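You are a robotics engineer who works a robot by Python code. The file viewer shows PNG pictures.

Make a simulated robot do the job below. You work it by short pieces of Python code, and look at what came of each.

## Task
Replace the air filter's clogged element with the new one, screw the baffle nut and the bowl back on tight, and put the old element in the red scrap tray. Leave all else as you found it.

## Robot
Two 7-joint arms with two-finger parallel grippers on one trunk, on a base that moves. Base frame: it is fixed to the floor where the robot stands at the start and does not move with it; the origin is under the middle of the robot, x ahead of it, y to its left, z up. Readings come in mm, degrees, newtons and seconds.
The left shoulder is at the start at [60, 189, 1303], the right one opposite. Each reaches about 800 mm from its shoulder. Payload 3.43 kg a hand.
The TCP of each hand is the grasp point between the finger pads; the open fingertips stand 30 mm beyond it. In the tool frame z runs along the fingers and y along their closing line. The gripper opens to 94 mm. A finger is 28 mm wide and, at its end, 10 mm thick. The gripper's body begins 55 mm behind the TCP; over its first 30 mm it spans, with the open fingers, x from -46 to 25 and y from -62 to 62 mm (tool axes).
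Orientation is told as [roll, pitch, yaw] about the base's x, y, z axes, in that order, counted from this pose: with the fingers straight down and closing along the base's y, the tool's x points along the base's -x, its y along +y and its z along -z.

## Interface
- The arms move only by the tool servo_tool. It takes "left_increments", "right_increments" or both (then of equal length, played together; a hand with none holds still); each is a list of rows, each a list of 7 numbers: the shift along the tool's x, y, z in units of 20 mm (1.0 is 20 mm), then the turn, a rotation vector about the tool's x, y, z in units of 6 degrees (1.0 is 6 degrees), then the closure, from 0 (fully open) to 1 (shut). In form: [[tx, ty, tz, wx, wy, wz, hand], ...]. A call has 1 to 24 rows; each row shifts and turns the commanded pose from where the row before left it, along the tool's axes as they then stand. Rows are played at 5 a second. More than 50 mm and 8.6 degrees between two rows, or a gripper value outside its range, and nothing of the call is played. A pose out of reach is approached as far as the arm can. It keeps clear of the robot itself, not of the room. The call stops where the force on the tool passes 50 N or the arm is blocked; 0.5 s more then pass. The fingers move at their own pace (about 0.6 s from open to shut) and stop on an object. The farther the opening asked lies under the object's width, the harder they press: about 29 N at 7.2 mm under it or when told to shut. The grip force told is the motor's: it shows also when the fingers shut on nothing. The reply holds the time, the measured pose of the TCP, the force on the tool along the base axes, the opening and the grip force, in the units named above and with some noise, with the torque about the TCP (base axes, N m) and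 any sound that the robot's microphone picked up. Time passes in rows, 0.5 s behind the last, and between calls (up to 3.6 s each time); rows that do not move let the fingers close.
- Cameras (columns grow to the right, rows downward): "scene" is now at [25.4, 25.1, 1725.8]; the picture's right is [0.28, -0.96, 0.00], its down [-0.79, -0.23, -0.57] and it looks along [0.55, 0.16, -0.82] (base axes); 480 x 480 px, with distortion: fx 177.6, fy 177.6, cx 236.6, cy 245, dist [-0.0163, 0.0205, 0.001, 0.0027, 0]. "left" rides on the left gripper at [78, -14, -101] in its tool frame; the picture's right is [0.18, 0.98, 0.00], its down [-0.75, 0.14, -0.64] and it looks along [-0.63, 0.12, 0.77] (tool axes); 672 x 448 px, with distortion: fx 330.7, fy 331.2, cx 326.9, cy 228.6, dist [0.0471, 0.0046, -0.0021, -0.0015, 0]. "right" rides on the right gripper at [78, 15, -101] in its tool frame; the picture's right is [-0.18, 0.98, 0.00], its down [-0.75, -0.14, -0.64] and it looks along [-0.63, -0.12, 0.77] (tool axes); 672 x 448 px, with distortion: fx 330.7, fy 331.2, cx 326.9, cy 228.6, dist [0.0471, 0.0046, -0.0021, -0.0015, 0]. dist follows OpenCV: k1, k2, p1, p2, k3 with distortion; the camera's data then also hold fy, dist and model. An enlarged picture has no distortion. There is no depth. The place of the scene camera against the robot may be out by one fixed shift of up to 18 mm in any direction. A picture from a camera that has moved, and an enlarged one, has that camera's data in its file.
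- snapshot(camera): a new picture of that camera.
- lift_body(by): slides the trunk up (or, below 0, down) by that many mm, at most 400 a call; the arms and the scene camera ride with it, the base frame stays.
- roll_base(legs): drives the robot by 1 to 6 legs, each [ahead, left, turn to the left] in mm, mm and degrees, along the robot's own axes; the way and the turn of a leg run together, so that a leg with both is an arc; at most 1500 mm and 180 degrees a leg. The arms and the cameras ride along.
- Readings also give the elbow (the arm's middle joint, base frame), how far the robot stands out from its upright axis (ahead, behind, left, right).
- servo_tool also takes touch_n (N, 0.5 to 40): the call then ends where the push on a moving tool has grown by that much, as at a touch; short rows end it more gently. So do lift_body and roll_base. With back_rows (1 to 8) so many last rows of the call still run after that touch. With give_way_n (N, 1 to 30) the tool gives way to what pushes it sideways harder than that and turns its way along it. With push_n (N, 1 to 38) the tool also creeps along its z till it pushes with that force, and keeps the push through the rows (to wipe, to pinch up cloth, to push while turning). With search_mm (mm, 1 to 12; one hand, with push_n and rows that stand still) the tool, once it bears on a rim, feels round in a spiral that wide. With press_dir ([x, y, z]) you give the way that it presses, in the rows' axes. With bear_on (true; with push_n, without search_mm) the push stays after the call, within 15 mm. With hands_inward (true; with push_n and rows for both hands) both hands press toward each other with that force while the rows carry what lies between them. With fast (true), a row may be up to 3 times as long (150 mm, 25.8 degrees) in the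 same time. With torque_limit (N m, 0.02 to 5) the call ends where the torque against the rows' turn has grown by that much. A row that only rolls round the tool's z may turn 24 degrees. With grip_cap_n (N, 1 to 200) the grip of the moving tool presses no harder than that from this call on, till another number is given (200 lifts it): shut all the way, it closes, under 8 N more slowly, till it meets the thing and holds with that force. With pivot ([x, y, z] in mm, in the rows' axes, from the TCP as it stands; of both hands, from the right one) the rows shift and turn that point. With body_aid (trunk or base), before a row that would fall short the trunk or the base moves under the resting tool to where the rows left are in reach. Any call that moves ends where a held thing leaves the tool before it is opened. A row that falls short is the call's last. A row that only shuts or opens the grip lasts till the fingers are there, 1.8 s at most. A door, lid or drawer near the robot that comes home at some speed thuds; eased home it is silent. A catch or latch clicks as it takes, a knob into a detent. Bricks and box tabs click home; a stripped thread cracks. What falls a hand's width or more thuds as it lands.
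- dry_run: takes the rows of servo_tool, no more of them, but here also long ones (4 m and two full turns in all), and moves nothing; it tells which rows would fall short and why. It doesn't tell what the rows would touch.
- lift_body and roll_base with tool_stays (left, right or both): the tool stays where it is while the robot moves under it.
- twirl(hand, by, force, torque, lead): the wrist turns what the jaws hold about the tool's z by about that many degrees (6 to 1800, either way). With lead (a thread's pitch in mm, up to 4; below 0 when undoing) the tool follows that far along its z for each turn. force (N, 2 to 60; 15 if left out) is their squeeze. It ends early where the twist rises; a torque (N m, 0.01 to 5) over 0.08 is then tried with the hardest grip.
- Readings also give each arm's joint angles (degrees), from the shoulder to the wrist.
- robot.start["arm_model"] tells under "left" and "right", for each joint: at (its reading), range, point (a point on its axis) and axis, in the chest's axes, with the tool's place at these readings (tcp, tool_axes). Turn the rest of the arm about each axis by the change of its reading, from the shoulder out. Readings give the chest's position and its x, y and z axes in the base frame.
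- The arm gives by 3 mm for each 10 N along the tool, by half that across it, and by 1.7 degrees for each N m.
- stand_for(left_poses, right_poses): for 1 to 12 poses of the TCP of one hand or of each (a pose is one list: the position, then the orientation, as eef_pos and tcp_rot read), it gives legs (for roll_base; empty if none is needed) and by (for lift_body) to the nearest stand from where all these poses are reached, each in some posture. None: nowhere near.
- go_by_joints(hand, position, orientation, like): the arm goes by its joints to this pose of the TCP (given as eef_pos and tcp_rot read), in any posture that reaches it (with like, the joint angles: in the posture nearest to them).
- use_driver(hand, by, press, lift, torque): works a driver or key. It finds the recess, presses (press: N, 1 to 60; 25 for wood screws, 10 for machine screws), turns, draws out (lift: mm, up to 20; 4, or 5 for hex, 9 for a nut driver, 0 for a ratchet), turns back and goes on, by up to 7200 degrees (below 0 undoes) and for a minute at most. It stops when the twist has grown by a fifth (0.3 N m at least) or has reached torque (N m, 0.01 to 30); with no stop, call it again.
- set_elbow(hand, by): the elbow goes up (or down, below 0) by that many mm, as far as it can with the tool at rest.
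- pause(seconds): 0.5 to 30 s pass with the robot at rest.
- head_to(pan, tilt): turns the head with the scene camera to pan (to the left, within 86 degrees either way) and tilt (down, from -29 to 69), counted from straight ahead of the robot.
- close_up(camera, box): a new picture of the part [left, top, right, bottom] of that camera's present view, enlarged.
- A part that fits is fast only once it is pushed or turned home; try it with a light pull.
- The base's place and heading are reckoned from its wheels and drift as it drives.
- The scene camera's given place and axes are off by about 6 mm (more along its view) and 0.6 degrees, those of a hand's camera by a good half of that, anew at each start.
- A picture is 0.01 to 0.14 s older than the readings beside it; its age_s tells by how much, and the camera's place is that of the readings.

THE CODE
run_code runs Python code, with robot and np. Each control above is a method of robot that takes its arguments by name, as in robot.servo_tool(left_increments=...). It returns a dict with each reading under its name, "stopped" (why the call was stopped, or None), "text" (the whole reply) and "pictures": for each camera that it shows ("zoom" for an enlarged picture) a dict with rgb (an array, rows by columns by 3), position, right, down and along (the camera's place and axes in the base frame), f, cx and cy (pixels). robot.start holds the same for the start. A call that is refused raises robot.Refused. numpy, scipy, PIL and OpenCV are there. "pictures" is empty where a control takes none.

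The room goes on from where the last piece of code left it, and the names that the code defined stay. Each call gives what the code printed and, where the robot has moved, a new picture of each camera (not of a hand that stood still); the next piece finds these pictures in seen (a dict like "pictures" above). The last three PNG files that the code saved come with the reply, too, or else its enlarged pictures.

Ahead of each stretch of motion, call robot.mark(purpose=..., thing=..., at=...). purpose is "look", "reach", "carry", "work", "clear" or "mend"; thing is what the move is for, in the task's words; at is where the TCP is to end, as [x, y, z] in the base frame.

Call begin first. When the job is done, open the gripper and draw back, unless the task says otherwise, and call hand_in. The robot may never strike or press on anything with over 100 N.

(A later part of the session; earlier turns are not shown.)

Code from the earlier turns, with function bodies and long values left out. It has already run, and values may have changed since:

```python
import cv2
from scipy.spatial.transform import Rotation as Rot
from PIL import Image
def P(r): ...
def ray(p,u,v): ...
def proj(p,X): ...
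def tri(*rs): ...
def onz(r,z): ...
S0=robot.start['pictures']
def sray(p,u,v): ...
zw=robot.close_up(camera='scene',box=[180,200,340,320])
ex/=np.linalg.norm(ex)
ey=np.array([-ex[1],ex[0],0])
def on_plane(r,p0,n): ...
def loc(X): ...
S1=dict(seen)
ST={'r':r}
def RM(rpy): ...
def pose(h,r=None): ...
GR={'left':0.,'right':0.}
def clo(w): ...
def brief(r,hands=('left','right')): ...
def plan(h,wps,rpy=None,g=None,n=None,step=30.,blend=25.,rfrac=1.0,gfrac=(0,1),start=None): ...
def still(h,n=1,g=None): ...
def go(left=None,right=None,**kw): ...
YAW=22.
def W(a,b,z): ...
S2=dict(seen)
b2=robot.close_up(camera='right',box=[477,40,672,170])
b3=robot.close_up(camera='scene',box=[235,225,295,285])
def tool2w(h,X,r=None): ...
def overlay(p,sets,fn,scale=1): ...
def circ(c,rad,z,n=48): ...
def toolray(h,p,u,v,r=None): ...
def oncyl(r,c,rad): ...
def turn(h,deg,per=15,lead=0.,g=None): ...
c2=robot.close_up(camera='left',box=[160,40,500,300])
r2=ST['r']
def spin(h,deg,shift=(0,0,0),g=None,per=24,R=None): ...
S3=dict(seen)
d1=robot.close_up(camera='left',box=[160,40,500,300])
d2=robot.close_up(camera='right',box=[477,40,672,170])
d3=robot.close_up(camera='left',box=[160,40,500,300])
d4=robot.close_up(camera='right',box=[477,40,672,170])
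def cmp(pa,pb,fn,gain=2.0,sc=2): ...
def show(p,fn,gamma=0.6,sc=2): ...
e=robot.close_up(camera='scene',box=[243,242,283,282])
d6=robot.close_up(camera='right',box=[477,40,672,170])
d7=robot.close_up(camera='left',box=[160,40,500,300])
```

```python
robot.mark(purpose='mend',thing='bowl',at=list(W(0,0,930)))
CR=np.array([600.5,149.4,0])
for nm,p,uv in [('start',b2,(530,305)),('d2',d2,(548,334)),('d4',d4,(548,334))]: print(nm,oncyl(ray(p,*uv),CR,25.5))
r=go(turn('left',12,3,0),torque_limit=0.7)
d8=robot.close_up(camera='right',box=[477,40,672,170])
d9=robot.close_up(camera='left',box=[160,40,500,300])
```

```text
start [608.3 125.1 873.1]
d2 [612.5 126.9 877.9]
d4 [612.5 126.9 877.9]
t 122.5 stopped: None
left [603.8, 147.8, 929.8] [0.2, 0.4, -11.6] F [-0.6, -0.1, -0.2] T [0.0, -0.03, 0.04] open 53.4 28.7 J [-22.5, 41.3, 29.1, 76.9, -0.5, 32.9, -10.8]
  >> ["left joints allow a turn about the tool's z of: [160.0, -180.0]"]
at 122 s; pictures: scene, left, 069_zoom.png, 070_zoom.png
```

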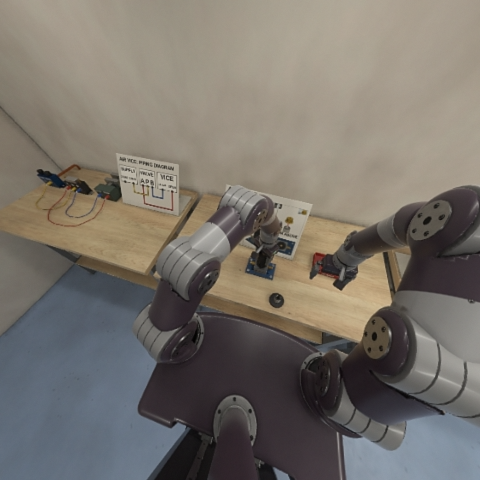

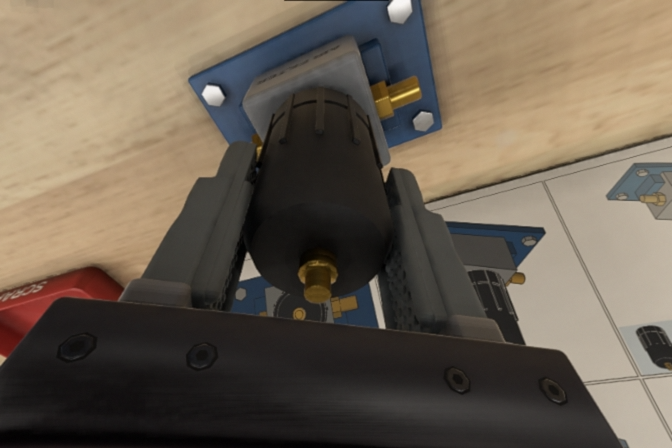

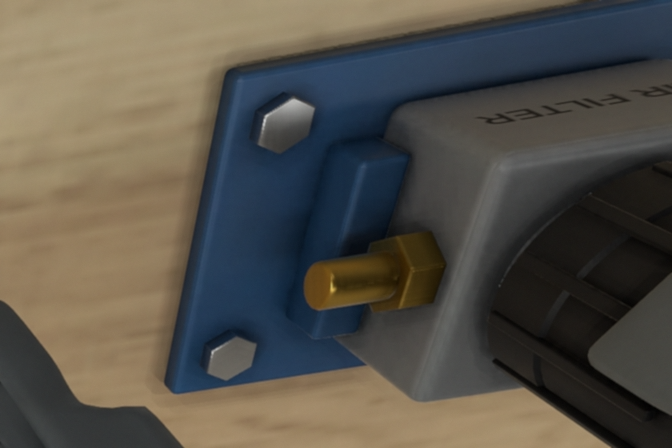

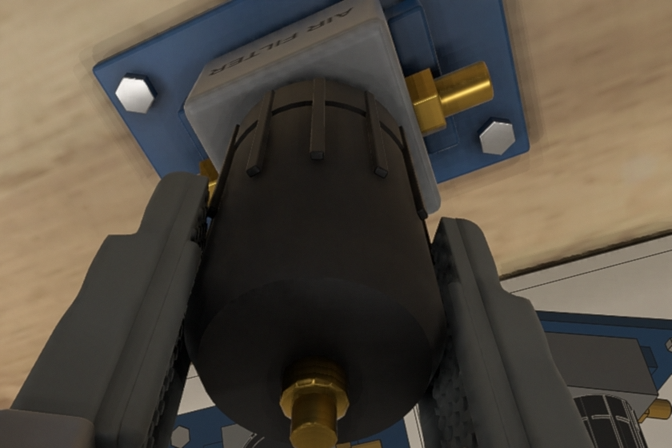

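```python
r=go([[0,0,-0.075,0,0,0,1.0]]*6+still('left',2),touch_n=8)
d10=robot.close_up(camera='right',box=[477,40,672,170])
```

```text
t 123.7 stopped: stopped in row 4 (left hand): the force on the tool changed by as much as was asked; the commanded pose now lies on the row's line, as far along as the tool got
left [603.9, 147.9, 929.8] [0.2, 0.5, -11.6] F [0.5, 0.1, -0.4] T [0.01, 0.05, -0.03] open 53.4 28.6 J [-22.5, 41.4, 29.0, 76.7, -0.5, 33.1, -10.8]
  >> ["left joints allow a turn about the tool's z of: [160.0, -180.0]", "stopped in row 4 (left hand): the force on the tool changed by as much as was asked; the commanded pose now lies on the row's line, as far along as the tool got"]
at 124 s; pictures: scene, 073_zoom.png
```

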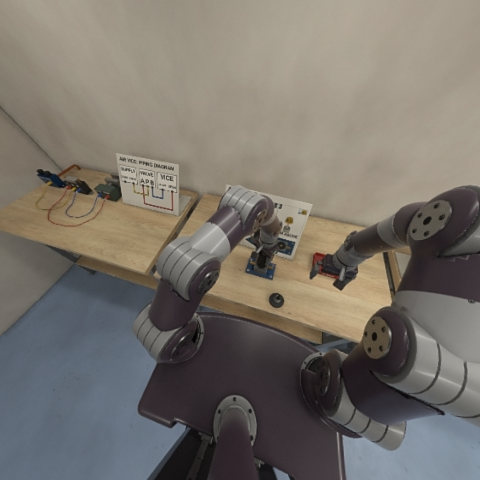

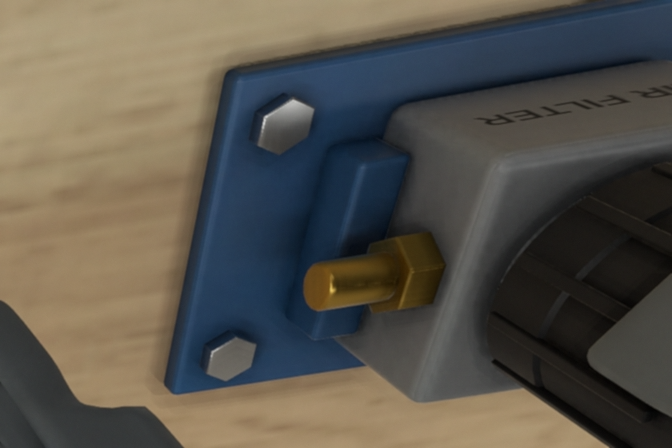

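```python
from scipy.ndimage import map_coordinates
def unwrap(p,c,rad,angs,zs):
    g=np.array(P(p)['rgb']).astype(float).mean(2)
    X=np.array([[c[0]+rad*np.cos(a),c[1]+rad*np.sin(a),z] for z in zs for a in np.radians(angs)])
    uv=proj(b2,X)
    return map_coordinates(g,[uv[:,1],uv[:,0]],order=1).reshape(len(zs),len(angs))
angs=np.arange(-130,-20,0.5); zs=np.arange(895,848,-0.1)
ims=[unwrap(p,CR,25.5,angs,zs) for p in (b2,d2,d4,d6,d8)]
im=np.hstack(ims); Image.fromarray((255*np.clip(im/140,0,1)**0.7).astype(np.uint8)).save('f1.png')
for nm,u in zip(('start','d2','d4','d6','d8'),ims):
    pr=np.median(u[:,(angs>-95)&(angs<-50)],1); m=(zs>868)&(zs<884)
    w=np.clip(pr[m]-np.median(pr[m])-3,0,None); print(nm,(w@zs[m]/w.sum()).round(2))
```

```text
start 872.95
code29:12: RuntimeWarning: invalid value encountered in scalar divide
  w=np.clip(pr[m]-np.median(pr[m])-3,0,None); print(nm,(w@zs[m]/w.sum()).round(2))
d2 nan
d4 nan
d6 nan
d8 879.4
at 124 s; pictures: f1.png
```

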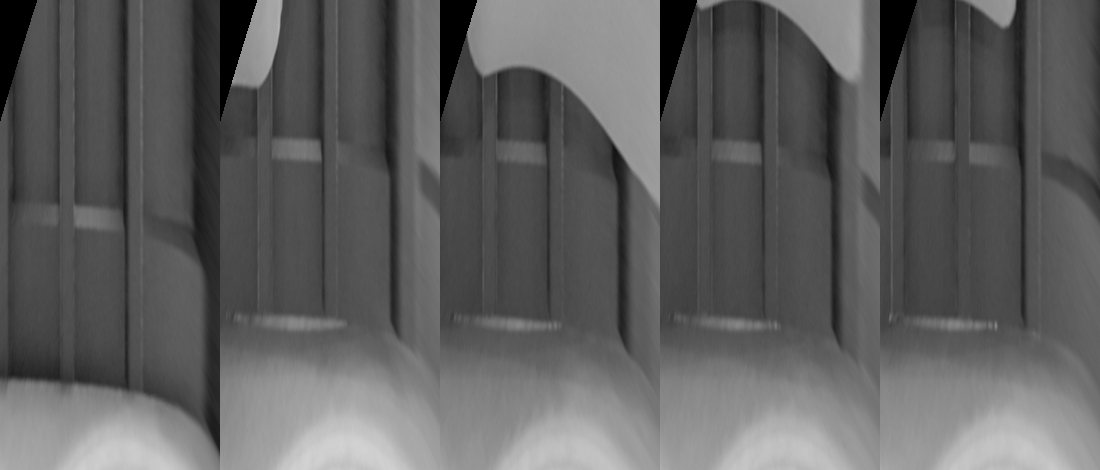

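```python
r=go([[0,0,-0.07,0,0,0,1.0]]*2+turn('left',-12,3,0)+still('left',4),torque_limit=0.9)
d11=robot.close_up(camera='right',box=[477,40,672,170])
```

```text
t 125.8 stopped: None
left [603.9, 147.9, 929.9] [0.3, 0.5, 0.2] F [-2.6, 1.5, -7.8] T [-0.04, -0.03, -0.04] open 53.4 29.0 J [-22.5, 41.4, 29.0, 76.7, -0.4, 33.2, 0.9]
  >> ["left joints allow a turn about the tool's z of: [170.0, -170.0]"]
at 126 s; pictures: scene, left, 076_zoom.png
```

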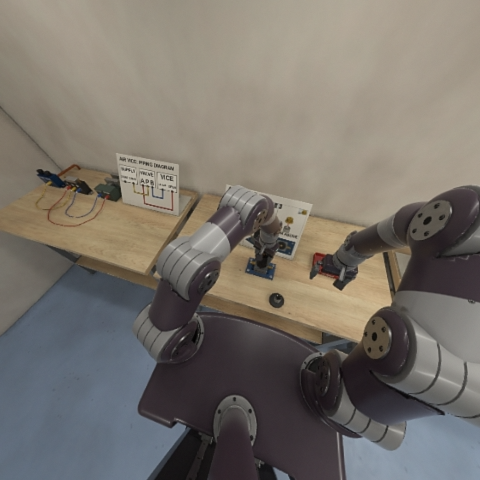

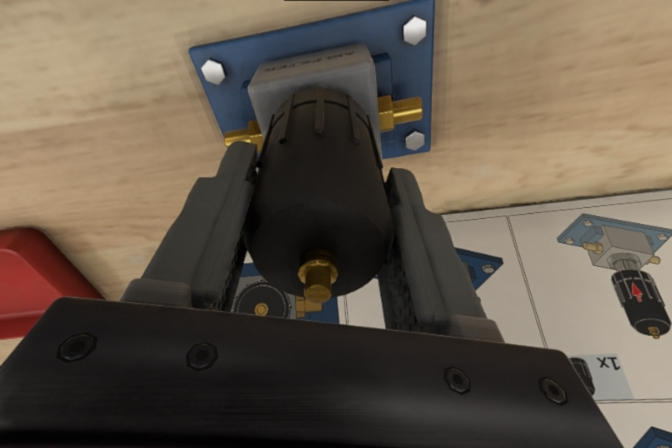

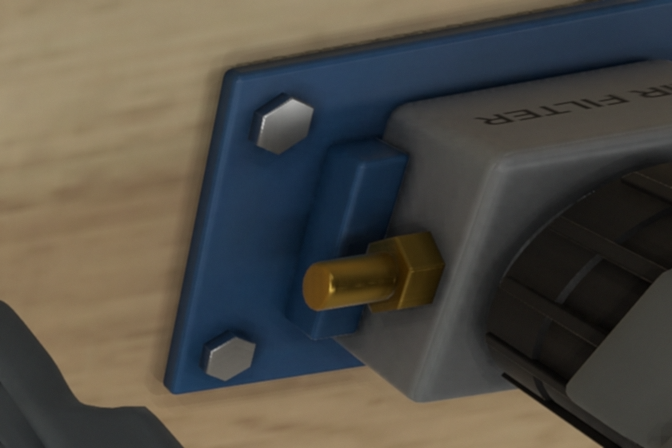

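```python
r=go(turn('left',-20,2,2)+still('left',2),torque_limit=1.0)
d12=robot.close_up(camera='right',box=[477,40,672,170])
```

```text
t 128.3 stopped: None
left [603.5, 148.6, 933.3] [0.2, 0.1, 20.3] F [0.5, 0.6, -1.1] T [0.01, -0.01, -0.01] open 53.4 28.9 J [-22.4, 40.8, 29.2, 77.1, -0.3, 32.9, 20.8]
  >> ["left joints allow a turn about the tool's z of: [190.0, -150.0]"]
at 128 s; pictures: scene, left, 079_zoom.png
```

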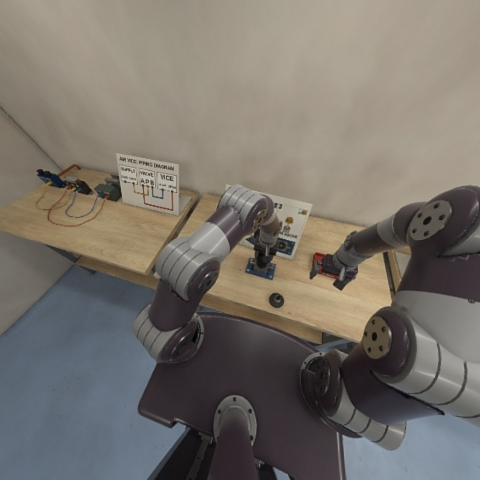

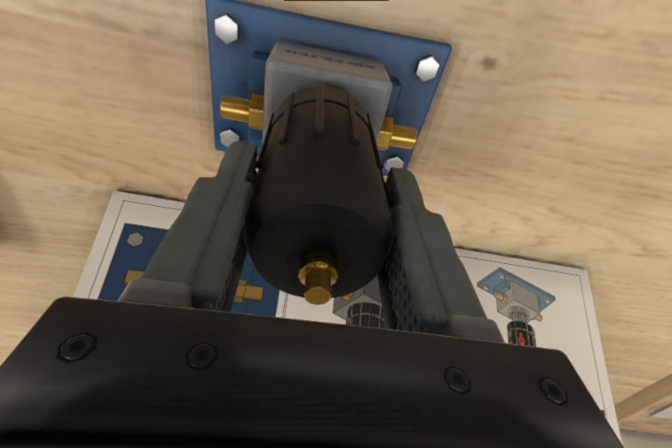

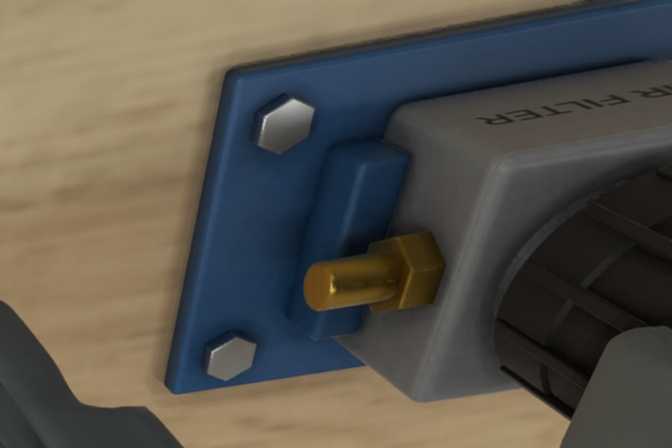

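```python
AX=np.array([603.5,148.3,0])
BOWL_SET=W(-60,150,0)
robot.mark(purpose='carry',thing='bowl',at=list(BOWL_SET+[0,0,876]))
p,_=pose('left')
rows=plan('left',[p+[0,0,105],BOWL_SET+[0,0,1030],BOWL_SET+[0,0,890]],[0,0,20.3],step=28,blend=32)
print(len(rows),robot.dry_run(left_increments=rows)['text'])
r=go(rows)
e1=robot.close_up(camera='scene',box=[243,242,283,282])
e2=robot.close_up(camera='right',box=[477,60,672,190])
```

```text
18 every row is in reach
t 132.2 stopped: None
left [492.7, 265.6, 890.0] [0.2, 0.1, 20.3] F [0.3, 0.3, -1.7] T [0.01, -0.02, 0.02] open 53.4 29.0 J [-2.9, 32.8, 41.2, 91.5, -0.7, 14.4, 1.7]
  >> ["left joints allow a turn about the tool's z of: [170.0, -170.0]"]
at 132 s; pictures: scene, left, 083_zoom.png, 084_zoom.png
```

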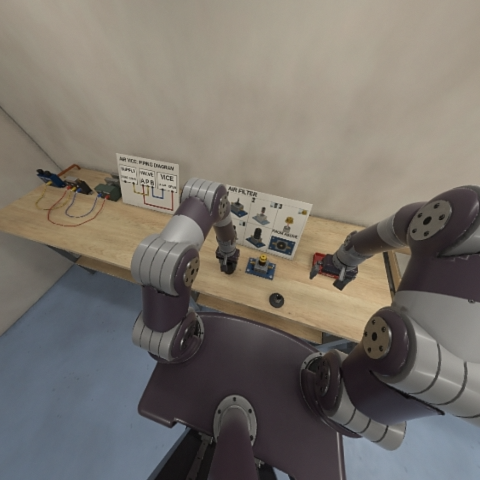

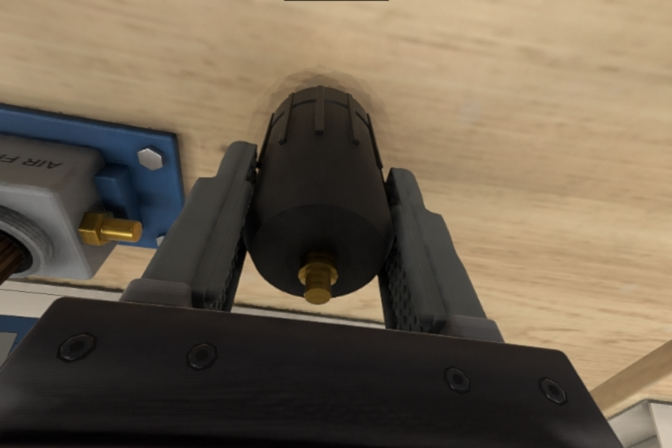

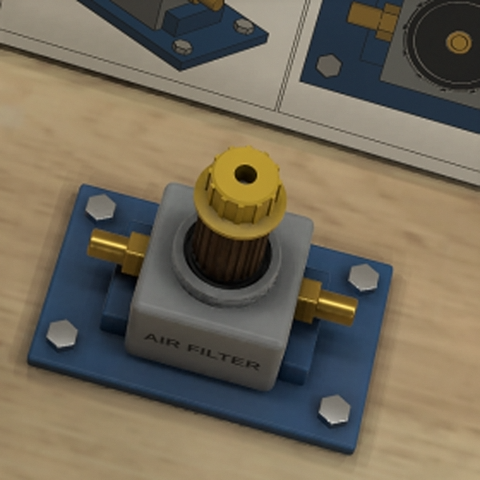

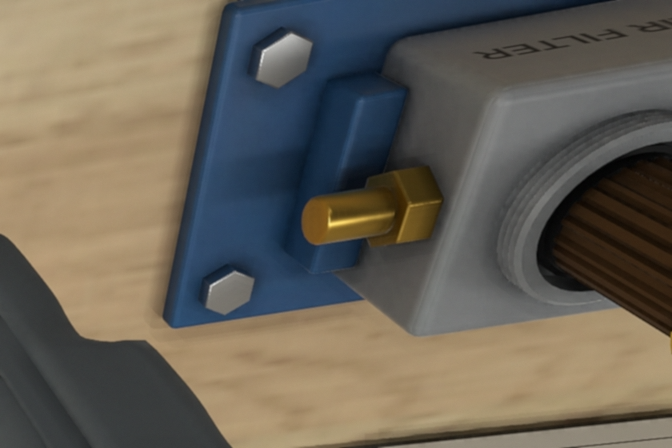

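```python
r=go([[0,0,0.2,0,0,0,1.0]]*2+[[0,0,0.1,0,0,0,1.0]]*7,touch_n=3)
BOWL_POSE=pose('left'); 
g1=robot.close_up(camera='left',box=[160,40,500,300])
# scene camera offset from the bolts
Bs=[onz(sray(e1,*uv),822) for uv in [(62,333),(100,208),(363,278),(334,410)]];CS=np.mean(Bs,0);print(CS)
for z in range(900,940,4): print(z,onz(sray(e1,245,175),z)-CS)
```

```text
t 134.4 stopped: stopped in row 9 (left hand): the force on the tool changed by as much as was asked; the commanded pose now lies on the row's line, as far along as the tool got
left [492.5, 264.8, 872.5] [0.2, 0.1, 20.3] F [0.8, 0.0, 0.4] T [-0.01, -0.03, 0.03] open 53.4 28.5 J [-3.1, 35.8, 41.8, 89.5, -0.8, 12.9, 1.9]
  >> ["left joints allow a turn about the tool's z of: [170.0, -170.0]", "stopped in row 9 (left hand): the force on the tool changed by as much as was asked; the commanded pose now lies on the row's line, as far along as the tool got"]
[596.525 149.225 822.   ]
900 [16.075  6.275 78.   ]
904 [13.675  5.375 82.   ]
908 [11.375  4.375 86.   ]
912 [ 9.075  3.375 90.   ]
916 [ 6.675  2.475 94.   ]
920 [ 4.375  1.475 98.   ]
924 [  1.975   0.575 102.   ]
928 [ -0.325  -0.425 106.   ]
932 [ -2.725  -1.425 110.   ]
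936 [ -5.025  -2.325 114.   ]
at 134 s; pictures: scene, left, 087_zoom.png
```

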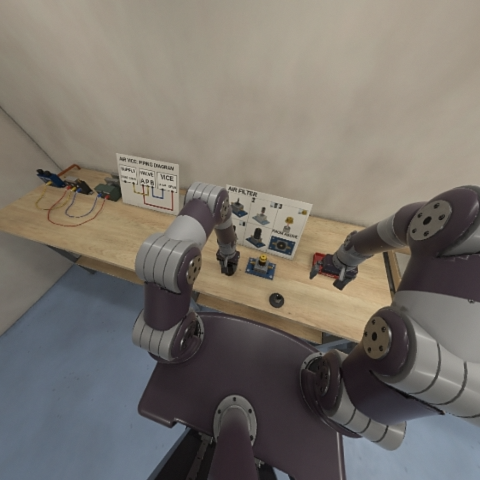

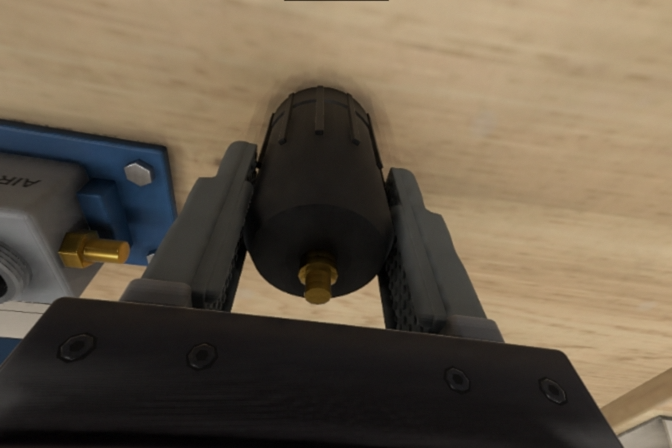

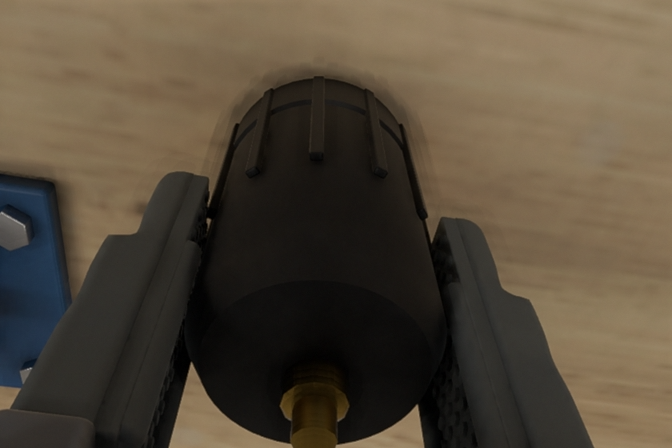

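```python
robot.mark(purpose='clear',thing='bowl',at=list(BOWL_SET+[0,0,960]))
r=go(still('left',2,clo(72)))
g2=robot.close_up(camera='left',box=[160,40,500,300])
robot.mark(purpose='reach',thing='baffle nut',at=list(W(0,0,978)))
p,_=pose('left')
rows=plan('left',[p+[0,0,120],W(0,0,995),W(0,0,978)],[0,0,YAW],g=clo(50),gfrac=(0.45,0.9),step=32,blend=35)
r=go(rows)
g3=robot.close_up(camera='left',box=[220,70,420,230])
```

```text
t 135.2 stopped: None
left [493.4, 265.3, 871.0] [0.2, 0.1, 20.3] F [0.6, -0.1, -0.7] T [0.0, 0.02, -0.01] open 72.5 0.1 J [-3.0, 35.8, 41.8, 89.5, -0.8, 12.9, 1.9]
  >> ["left joints allow a turn about the tool's z of: [170.0, -170.0]"]
t 138.0 stopped: None
left [602.5, 147.5, 979.4] [-0.3, -0.1, 21.6] F [-0.1, 0.2, -0.7] T [-0.02, -0.03, -0.02] open 50.2 0.1 J [-22.2, 34.2, 27.9, 80.3, 0.5, 37.3, 21.3]
  >> ["left joints allow a turn about the tool's z of: [190.0, -150.0]"]
at 138 s; pictures: scene, left, 090_zoom.png, 092_zoom.png
```

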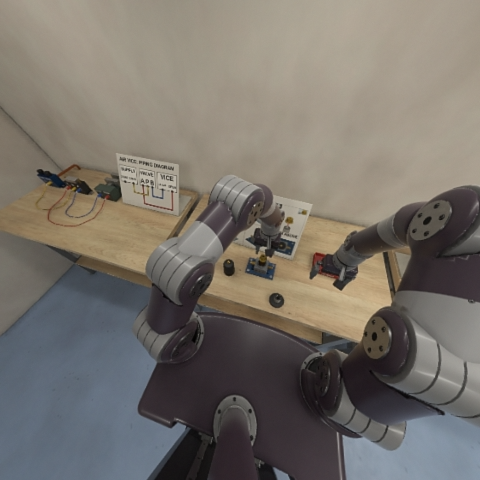

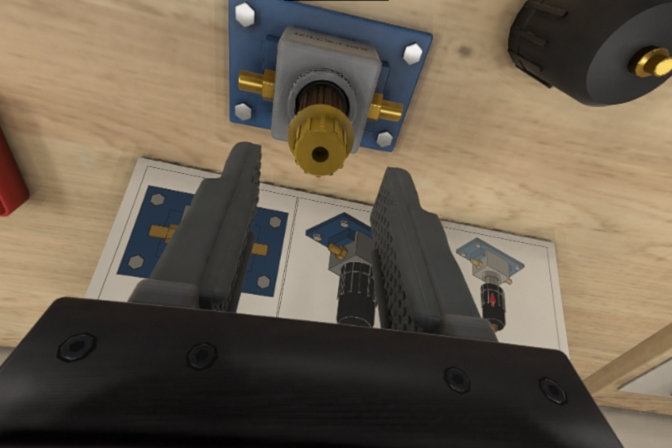

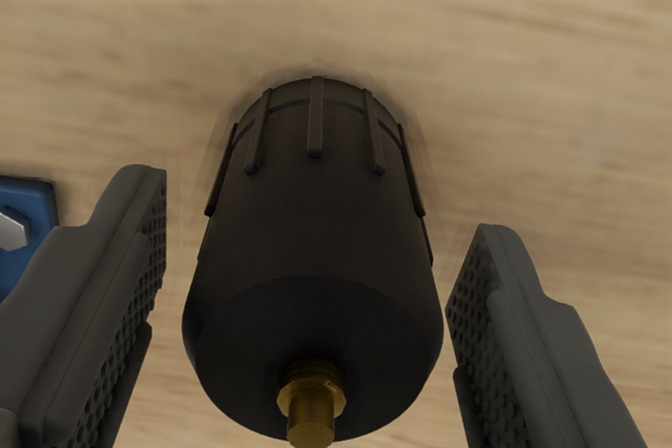

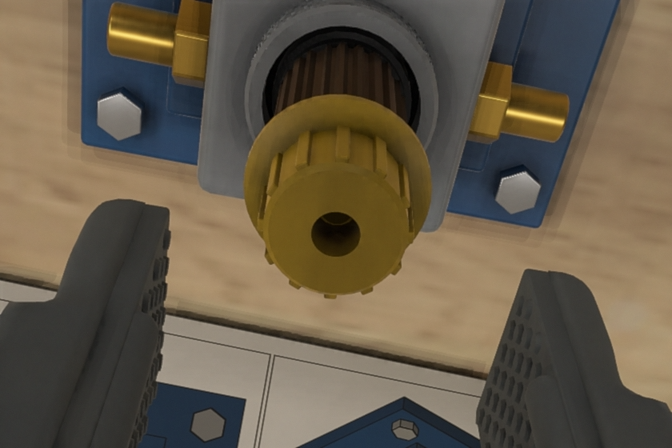

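```python
S4=dict(seen)
g4=robot.close_up(camera='left',box=[180,0,480,200])
Image.fromarray(P(g4)['rgb']).save('f2.png')
Bq=[onz(ray(S4['left'],*uv),822) for uv in [(245,13),(243,111.5),(385,139),(412.5,53.5)]];CL2=np.mean(Bq,0);print(Bq,CL2)
for z in range(916,936,2): print(z,(onz(ray(g3,336,234),z)-CL2)[:2])
overlay(g3,[(circ(CL2,12.5,927),(255,0,0)),(circ(CL2,17,911),(0,255,0)),(circ(CL2,14,927-14),(0,0,255)),(circ(CL2,21.5,866),(0,255,255))],'f1.png',2)
```

```text
[array([594.2,  79.4, 822. ]), array([654.5, 102.7, 822. ]), array([612.5, 210.9, 822. ]), array([553.2, 187.4, 822. ])] [603.6 145.1 822. ]
916 [7.  3.9]
918 [6.1 3.4]
920 [5.2 2.9]
922 [4.3 2.4]
924 [3.3 1.9]
926 [2.4 1.4]
928 [1.5 0.9]
930 [0.6 0.3]
932 [-0.3 -0.2]
934 [-1.2 -0.7]
at 138 s; pictures: f2.png, f1.png
```

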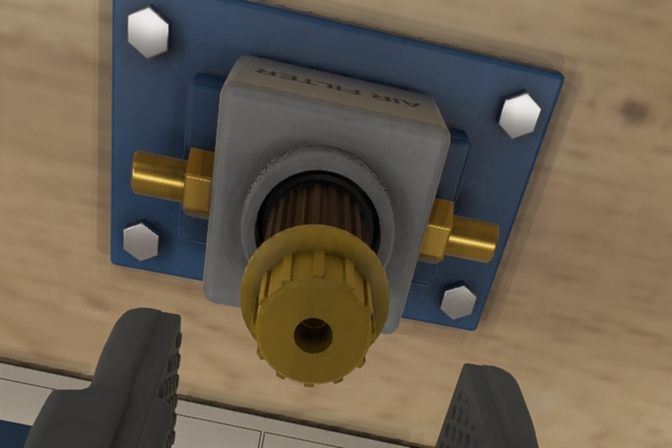

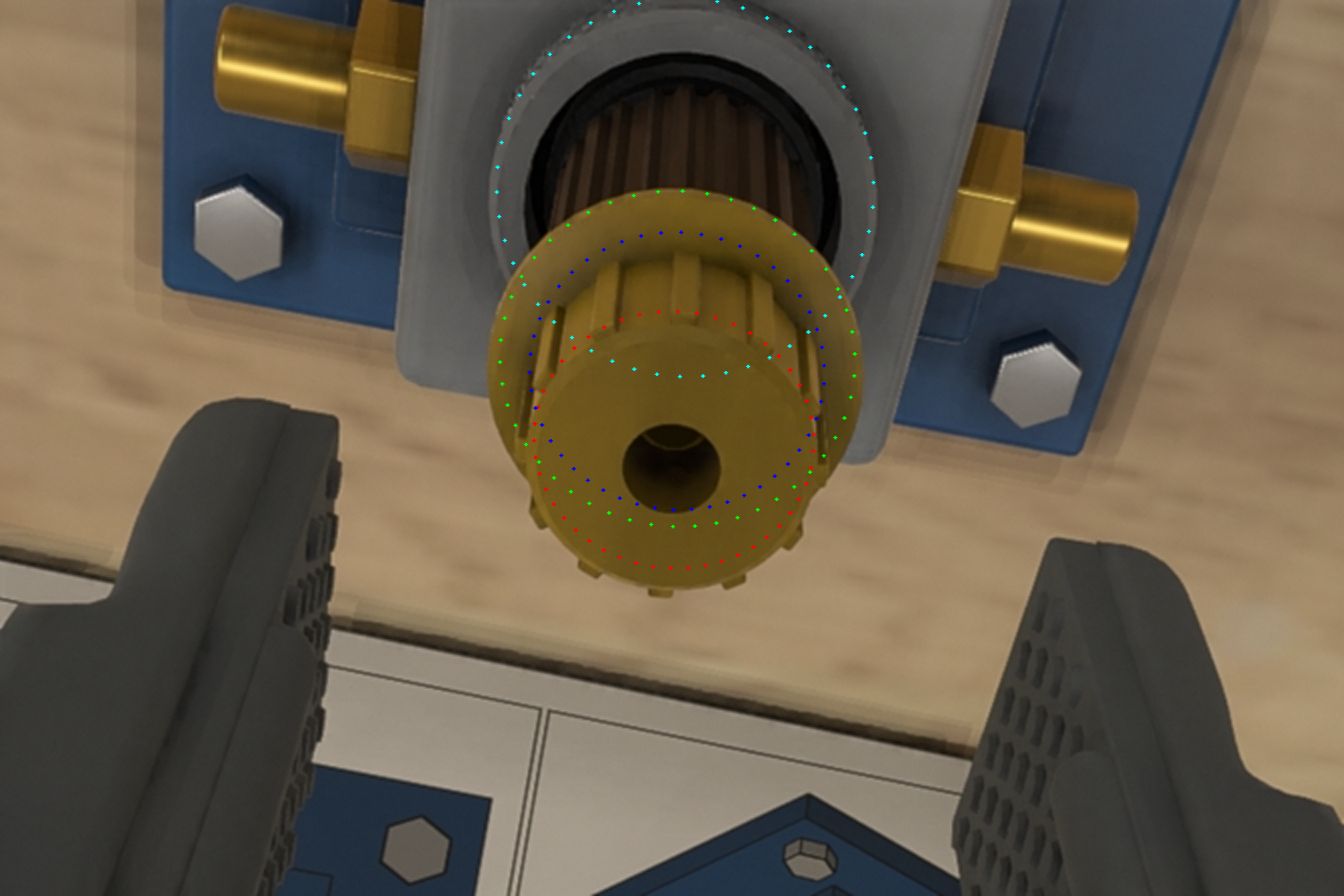

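```python
def mount(h,p,r):
    t,R=pose(h,r);p=P(p)
    return (R.T@(p['position']-t)).round(2),(R.T@p['along']).round(4),(R.T@p['right']).round(4)
print(mount('left',g3,ST['r']))
print(mount('left',c2,r2))
print(mount('left',S0['left'],robot.start))
print(mount('right',S0['right'],robot.start))
print(mount('right',e2,ST['r']))
# TCP from the joint angles and chest pose
AM=robot.start['arm_model']
def fk(h,r=None):
    r=r or ST['r']; m=AM[h]; T=np.array(m['tcp'],float); Rr=np.array(m['tool_axes'],float).T
    for j in range(6,-1,-1):
        Rj=Rot.from_rotvec(np.array(m['axis'][j])/np.linalg.norm(m['axis'][j])*np.radians(r[h+'_joint angles'][j]-m['at'][j])).as_matrix()
        pt=np.array(m['point'][j]); T=pt+Rj@(T-pt); Rr=Rj@Rr
    Rc=np.array(r['chest axes']).T
    return (np.array(r['chest position'])+Rc@T).round(1)
print(fk('left'),fk('left',r2),fk('left',robot.start),robot.start['left_eef_pos'])
```

```text
(array([  76.73,  -13.32, -101.97]), array([-0.6306,  0.1177,  0.7672]), array([1.84e-01, 9.83e-01, 4.00e-04]))
(array([  77.49,  -14.05, -100.17]), array([-0.6308,  0.1205,  0.7665]), array([ 0.1848,  0.9828, -0.0025]))
(array([  76.93,  -14.43, -101.73]), array([-0.632 ,  0.1186,  0.7659]), array([1.847e-01, 9.828e-01, 2.000e-04]))
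(array([ 76.88,  14.03, -99.2 ]), array([-0.6307, -0.1197,  0.7668]), array([-1.854e-01,  9.827e-01,  9.000e-04]))
(array([  77.  ,   13.74, -101.04]), array([-0.6289, -0.1166,  0.7686]), array([-0.1844,  0.9829, -0.0019]))
[601.1 147.2 981.6] [603.6 142.2 921.8] [ 428.4  271.5 1064.4] [430.4, 273.7, 1064.7]
at 138 s; pictures: none, as the robot has not moved
```

```python
def canon(h):
    s=1 if h=='left' else -1
    al=np.array([-0.6310,s*0.1186,0.7667]);ri=np.array([s*0.1846,0.9828,0.]);al/=np.linalg.norm(al);ri-=al*(al@ri);ri/=np.linalg.norm(ri)
    return dict(position=np.array([77.2,-14.*s,-101.]),right=ri,along=al,down=np.cross(al,ri))
def T(h,p):
    q={k:v for k,v in P(p).items()}; q.update(canon(h)); return q
def onzf(r,z):
    o,d=r; return o+d*(z-o[2])/d[2]
print(canon('left'))
def diag(h,p,a,b,L):
    q=T(h,p);X=[onzf(ray(q,*uv),100) for uv in (a,b)];o=q['position'];s=L/np.linalg.norm(X[0]-X[1])
    return (o+s*((X[0]+X[1])/2-o)).round(2)
Ld=np.linalg.norm(Bq[0]-Bq[2]);print(Ld)
print('d3',diag('left',d3,(136,58),(484,169),Ld),'d1',diag('left',d1,(152,155),(508,64),Ld),'d7',diag('left',d7,(135,53),(483,169),Ld))
print('now',diag('left',g4,(148,32),(458,301),Ld),diag('left',g4,(141,241),(520,115),Ld))
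for z in (-38,-42): print('nipple d3',onzf(ray(T('left',d3),312,430),z).round(2),'d1',onzf(ray(T('left',d1),310,437),z).round(2))
for z in (46,48,50): print('nut',onzf(ray(T('left',g3),336,234),z).round(2))
```

```text
{'position': array([  77.2,  -14. , -101. ]), 'right': array([ 1.84651381e-01,  9.82804082e-01, -5.94014006e-05]), 'along': array([-0.63098238,  0.11859669,  0.76667859]), 'down': array([-0.75350189,  0.14153078, -0.6420311 ])}
132.7672399351587
d3 [-7.0000e-02 -2.9200e+00  1.0971e+02] d1 [  2.28  -3.2  108.37] d7 [  0.76  -3.27 109.51]
now [ -0.29  -2.33 159.87] [ -0.17  -2.1  159.6 ]
nipple d3 [  1.81  -2.91 -38.  ] d1 [ -0.06  -2.94 -38.  ]
nipple d3 [  6.6   -3.61 -42.  ] d1 [  4.85  -3.64 -42.  ]
nut [ 1.83 -3.14 46.  ]
nut [ 0.81 -2.99 48.  ]
nut [-0.22 -2.84 50.  ]
at 138 s; pictures: none, as the robot has not moved
```

```python
robot.mark(purpose='reach',thing='baffle nut',at=list(W(0,0,944)))
def line(h,d,n,g=None,w=(0,0,0)):
    t=(np.arange(n)+0.5)/n; v=np.minimum(1,np.minimum(t,1-t)/0.3+0.1); v/=v.sum()
    g0=GR[h]; g1=g0 if g is None else g
    return [[*map(float,np.array(d,float)*v[k]/20),*map(float,np.array(w,float)*v[k]/6),float(g0+(g1-g0)*(k+1)/n)] for k in range(n)]
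r=go(line('left',[-0.7,0.2,34.5],4,g=clo(42)))
h1=robot.close_up(camera='left',box=[240,110,400,240])
r=go(still('left',2,1.0))
h2=robot.close_up(camera='left',box=[240,110,400,240])
h3=robot.close_up(camera='scene',box=[243,238,283,278])
```

```text
t 139.5 stopped: None
left [603.1, 147.6, 945.2] [-0.1, -0.3, 22.2] F [0.0, -0.5, 1.0] T [0.0, -0.01, -0.02] open 42.2 0.1 J [-22.4, 38.7, 29.3, 78.2, -0.1, 33.6, 22.4]
  >> ["left joints allow a turn about the tool's z of: [190.0, -150.0]"]
t 140.2 stopped: None
left [603.2, 147.5, 945.2] [0.0, 0.1, 22.2] F [-1.8, -2.1, 0.3] T [-0.02, 0.0, 0.0] open 26.8 29.1 J [-22.3, 38.9, 29.1, 77.9, 0.0, 33.9, 22.3]
  >> ["left joints allow a turn about the tool's z of: [190.0, -150.0]"]
at 140 s; pictures: scene, left, 096_zoom.png, 098_zoom.png, 099_zoom.png
```

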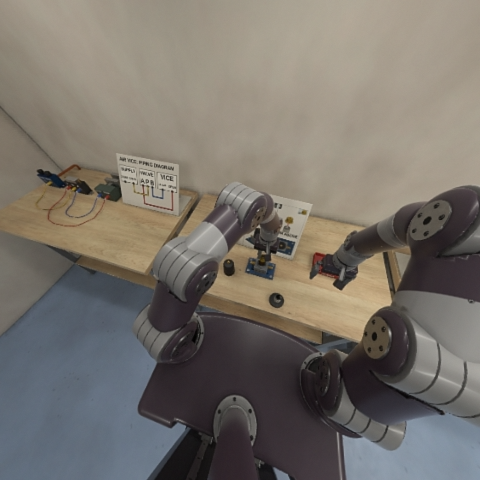

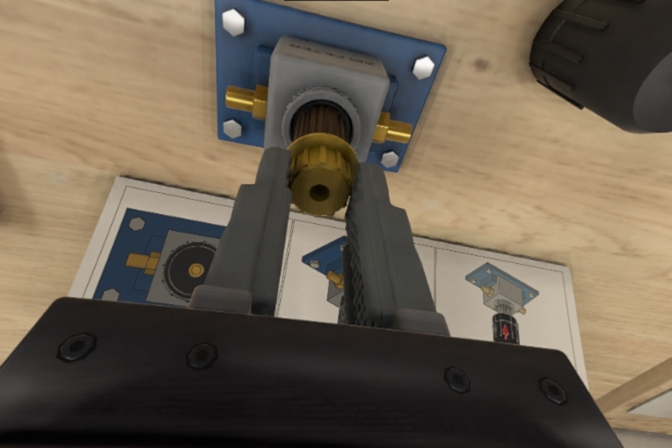

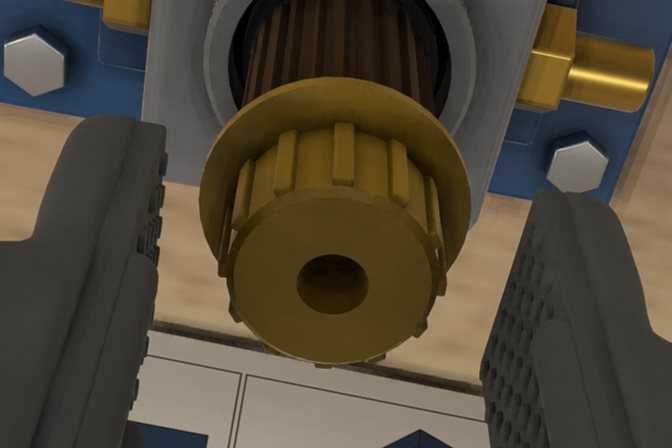

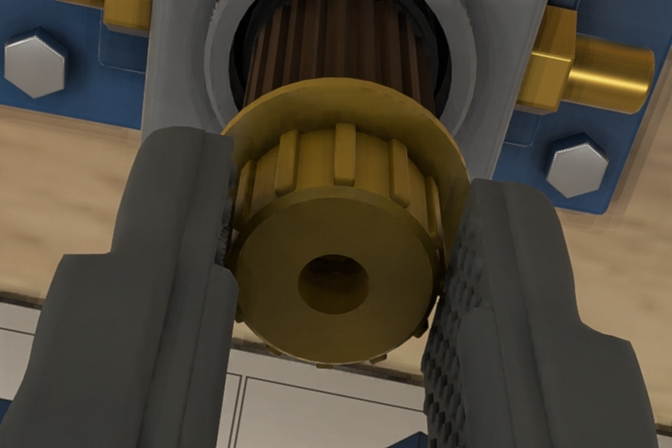

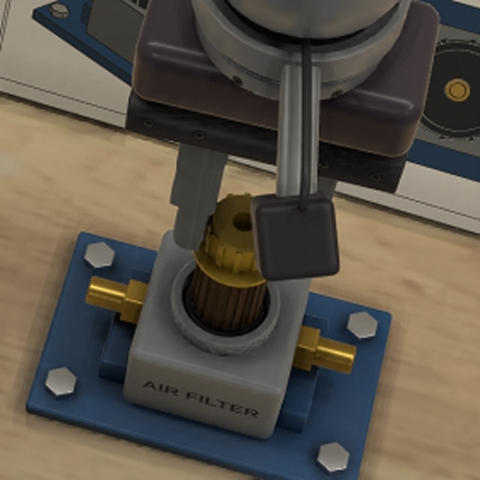

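```python
robot.mark(purpose='work',thing='baffle nut',at=list(W(0,0,950)))
r=go(turn('left',-15,5,1.5)+turn('left',-120,20,1.5)+still('left',2),torque_limit=1.2)
h4=robot.close_up(camera='left',box=[240,110,400,240])
```

```text
t 142.5 stopped: None
left [602.8, 146.9, 944.9] [0.1, 0.1, 157.1] F [1.3, -1.6, -0.9] T [0.01, -0.01, -0.06] open 26.8 28.7 J [-22.3, 38.7, 29.2, 78.0, 0.1, 33.8, 157.1]
  >> ["left joints allow a turn about the tool's z of: [330.0, -10.0]"]
at 143 s; pictures: scene, left, 102_zoom.png
```

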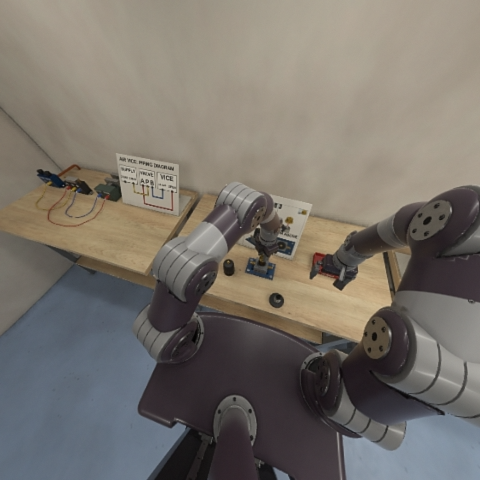

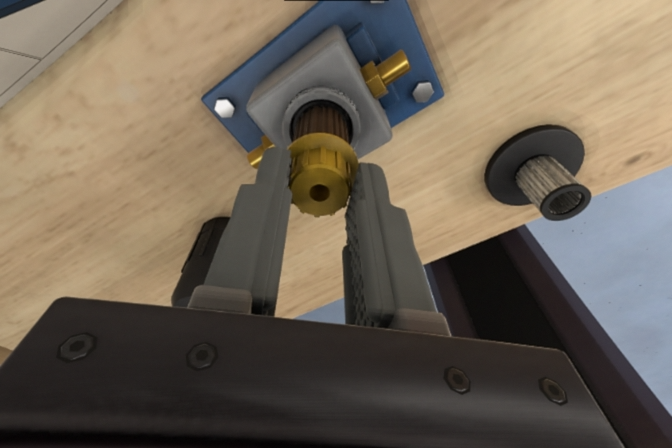

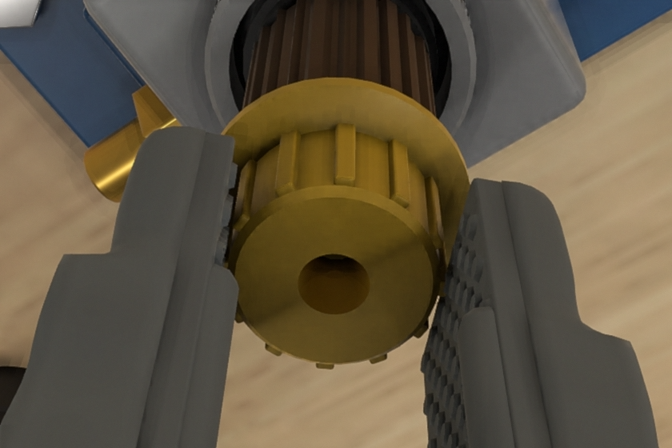

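```python
q=robot.close_up(camera='scene',box=[270,185,330,265])
def loc2(X): return np.array([(X-AX)@ex,(X-AX)@ey,X[2]]).round(1)
# poster feature: middle of the 'from above' drawing, seen by the left camera from two places
X,e=tri(ray(S2['left'],219,221),ray(c2 if False else S3['left'],337,322)); print(loc2(X),e)
o,d=sray(zw,256,28); o=o+np.array([4,0,0])
X,e=tri((o,d),sray(seen['scene'],312,205)); print(loc2(X),e)
X,e=tri(ray(S2['left'],351,309),ray(S1['right'],672,224)) if False else (None,None)
X,e=tri(ray(S2['left'],219,221),sray(b3,235+0,0)) if False else (None,None)
X,e=tri(ray(S1['left'],242,236),ray(S4['left'],493,300)); print('arrow',loc2(X),e)
X,e=tri(ray(S1['left'],184,270),ray(S2['left'],432,321)); print('icon',loc2(X),e)
```

```text
[125.6 -77.  870.8] [0.1, 0.1]
[ 308.1 -167.8 1014. ] [4.8, 4.8]
arrow [148.5 190.2 877.8] [0.2, 0.2]
icon [171.  138.1 919.9] [0.3, 0.3]
at 143 s; pictures: 104_zoom.png
```

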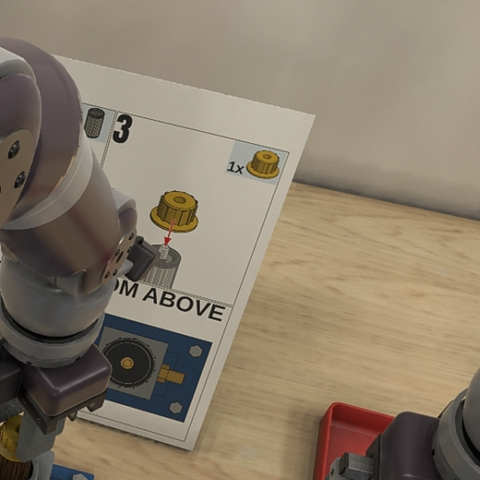

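```python
def undo_stroke(h,wopen,lead,pull,prev_pull,deg=288):
    g=clo(wopen)
    rows=([[0,0,prev_pull/20,0,0,0,1.0]] if prev_pull else [])+still(h,1,g)+turn(h,deg,24,0,g)+still(h,2,1.0)
    r=go(**{h:rows})
    rows=[[0,0,-pull/20,0,0,0,1.0]]+turn(h,-deg,24,lead)+still(h,3)
    return go(**{h:rows},torque_limit=0.6)
nut_deg=135
r=undo_stroke('left',36,1.5,2.0,0); nut_deg+=288
h5=robot.close_up(camera='left',box=[240,110,400,240])
```

```text
t 146.5 stopped: None
left [602.3, 147.1, 945.1] [0.0, 0.1, -131.1] F [0.5, -0.7, 0.8] T [-0.01, -0.02, -0.04] open 26.5 29.1 J [-22.3, 38.6, 29.5, 77.7, -0.1, 34.0, -130.9]
  >> ["left joints allow a turn about the tool's z of: [40.0, -300.0]"]
t 149.8 stopped: None
left [603.9, 148.9, 947.0] [0.0, 0.0, 156.9] F [0.1, -0.6, -6.3] T [0.0, -0.02, 0.05] open 26.5 29.1 J [-22.3, 38.3, 29.6, 77.9, 0.0, 34.0, 157.1]
  >> ["left joints allow a turn about the tool's z of: [330.0, -10.0]"]
at 150 s; pictures: scene, 107_zoom.png
```

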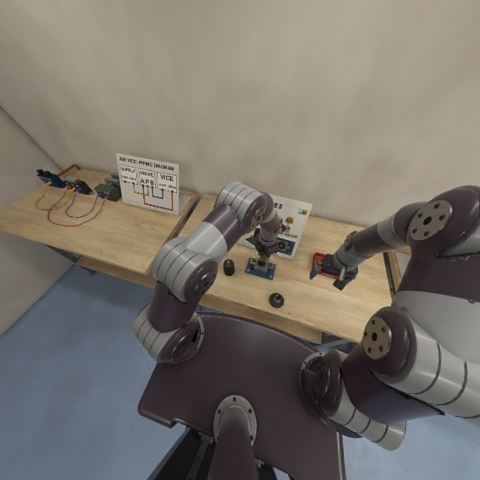

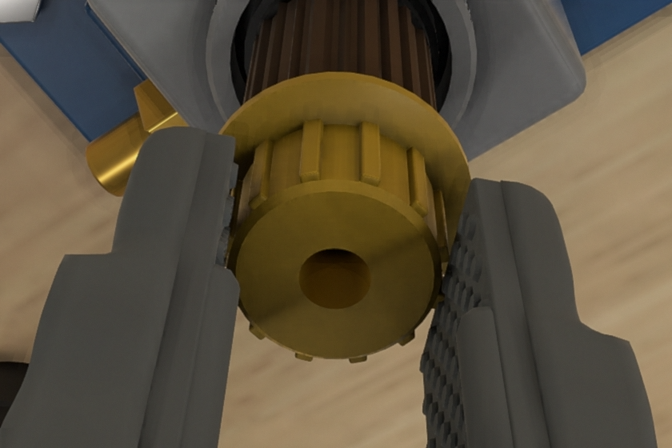

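```python
for i in range(5):
    r=undo_stroke('left',36,1.5,2.0,2.0); nut_deg+=288
    print('----',nut_deg)
    if r['stopped'] or r['left_contact_force'][2]>-3: break
h6=robot.close_up(camera='left',box=[240,80,400,240])
```

```text
t 153.9 stopped: None
left [602.8, 149.3, 946.9] [0.1, -0.1, -131.1] F [0.1, 0.6, 3.2] T [0.02, -0.01, -0.02] open 26.5 28.9 J [-22.3, 38.4, 29.6, 77.5, 0.1, 34.5, -131.2]
  >> ["left joints allow a turn about the tool's z of: [40.0, -300.0]"]
t 157.2 stopped: None
left [603.1, 148.2, 947.6] [0.0, 0.2, 157.0] F [1.0, -1.1, -3.4] T [0.0, -0.05, -0.01] open 26.4 28.9 J [-22.4, 37.9, 29.8, 78.0, -0.1, 34.0, 157.2]
  >> ["left joints allow a turn about the tool's z of: [330.0, -10.0]"]
---- 711
t 161.3 stopped: None
left [603.4, 148.5, 947.2] [0.2, 0.2, -131.3] F [0.5, -0.2, -0.1] T [-0.03, -0.01, -0.01] open 26.7 29.2 J [-22.3, 37.9, 30.0, 77.6, -0.1, 34.1, -131.0]
  >> ["left joints allow a turn about the tool's z of: [40.0, -300.0]"]
t 164.6 stopped: None
left [603.1, 148.1, 949.4] [0.2, 0.3, 157.2] F [-0.1, -0.1, -7.0] T [0.0, -0.05, 0.01] open 26.7 29.4 J [-22.3, 37.8, 30.0, 77.6, 0.3, 34.4, 157.1]
  >> ["left joints allow a turn about the tool's z of: [330.0, -10.0]"]
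---- 999
t 168.7 stopped: None
left [602.9, 148.8, 949.9] [0.2, 0.0, -131.2] F [0.8, -3.3, -0.3] T [-0.07, -0.05, -0.02] open 26.4 29.4 J [-22.3, 37.5, 30.2, 77.6, 0.2, 34.3, -131.3]
  >> ["left joints allow a turn about the tool's z of: [40.0, -300.0]"]
t 172.1 stopped: None
left [603.1, 149.4, 952.4] [0.2, 0.2, 157.3] F [0.3, 0.1, -0.9] T [0.0, -0.01, 0.03] open 26.4 29.5 J [-22.2, 37.2, 30.2, 77.8, 0.4, 34.6, 156.9]
  >> ["left joints allow a turn about the tool's z of: [330.0, -10.0]"]
---- 1287
at 172 s; pictures: scene, left, 115_zoom.png
```

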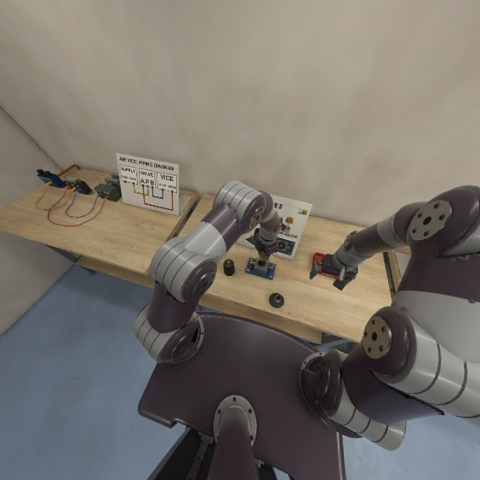

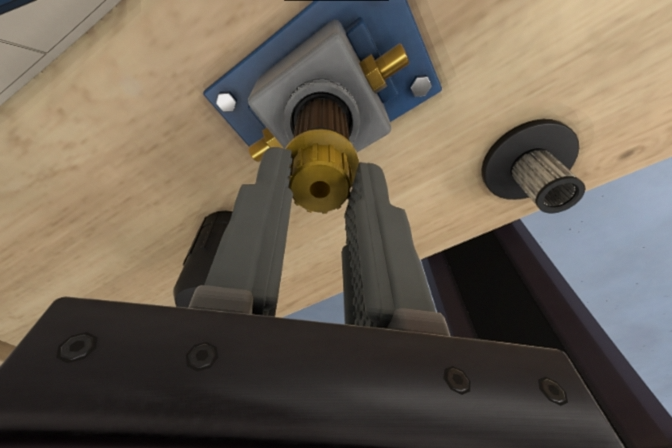

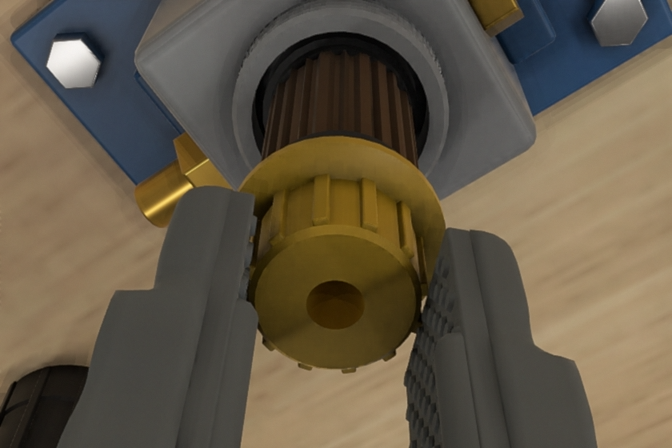

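```python
NUT_OFF=pose('left'); hn=h6
robot.mark(purpose='carry',thing='baffle nut',at=list(W(-30,215,1000)))
r=go([[0,0,-0.15,0,0,0,1.0]]*3,touch_n=6)
if not r['stopped']:
    p,_=pose('left')
    Lr=plan('left',[p+[0,0,42],W(-30,215,1003)],None,n=11,blend=22)
    Rr=still('right',4)+plan('right',[W(0,0,985)],[0,0,YAW],g=clo(52),n=11)
    print(robot.dry_run(left_increments=Lr+[Lr[-1][:0]+[0,0,0,0,0,0,1.0]]*4,right_increments=Rr)['text'])
    robot.mark(purpose='reach',thing='clogged element',at=list(W(0,0,985)))
    r=go(Lr,Rr)
    i1=robot.close_up(camera='right',box=[180,0,480,200])
    i2=robot.close_up(camera='scene',box=[243,238,283,278])
    i3=robot.close_up(camera='left',box=[240,80,400,240])
```

```text
t 173.1 stopped: None
left [602.4, 148.9, 962.4] [0.1, 0.2, 157.2] F [-0.3, -0.2, -0.7] T [-0.03, -0.01, 0.04] open 26.4 28.8 J [-22.1, 36.2, 29.7, 78.2, 0.4, 35.7, 156.8]
  >> ["left joints allow a turn about the tool's z of: [330.0, -10.0]"]
every row is in reach
t 177.3 stopped: None
left [497.7, 336.3, 1002.3] [0.2, 0.2, 157.2] F [0.6, -0.6, 0.0] T [0.01, -0.01, 0.02] open 26.4 29.6 J [7.1, 21.2, 33.4, 92.6, 0.5, 32.8, 127.4]
right [602.8, 147.4, 985.4] [0.1, 0.4, 21.8] F [0.2, -0.2, -0.7] T [-0.01, -0.03, 0.01] open 52.0 0.1 J [-27.0, 42.8, 13.8, 84.2, 0.4, 39.3, 27.0]
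  >> ["left joints allow a turn about the tool's z of: [300.0, -40.0]", "right joints allow a turn about the tool's z of: [140.0, -200.0]"]
at 177 s; pictures: scene, right, left, 120_zoom.png, 121_zoom.png, 122_zoom.png
```

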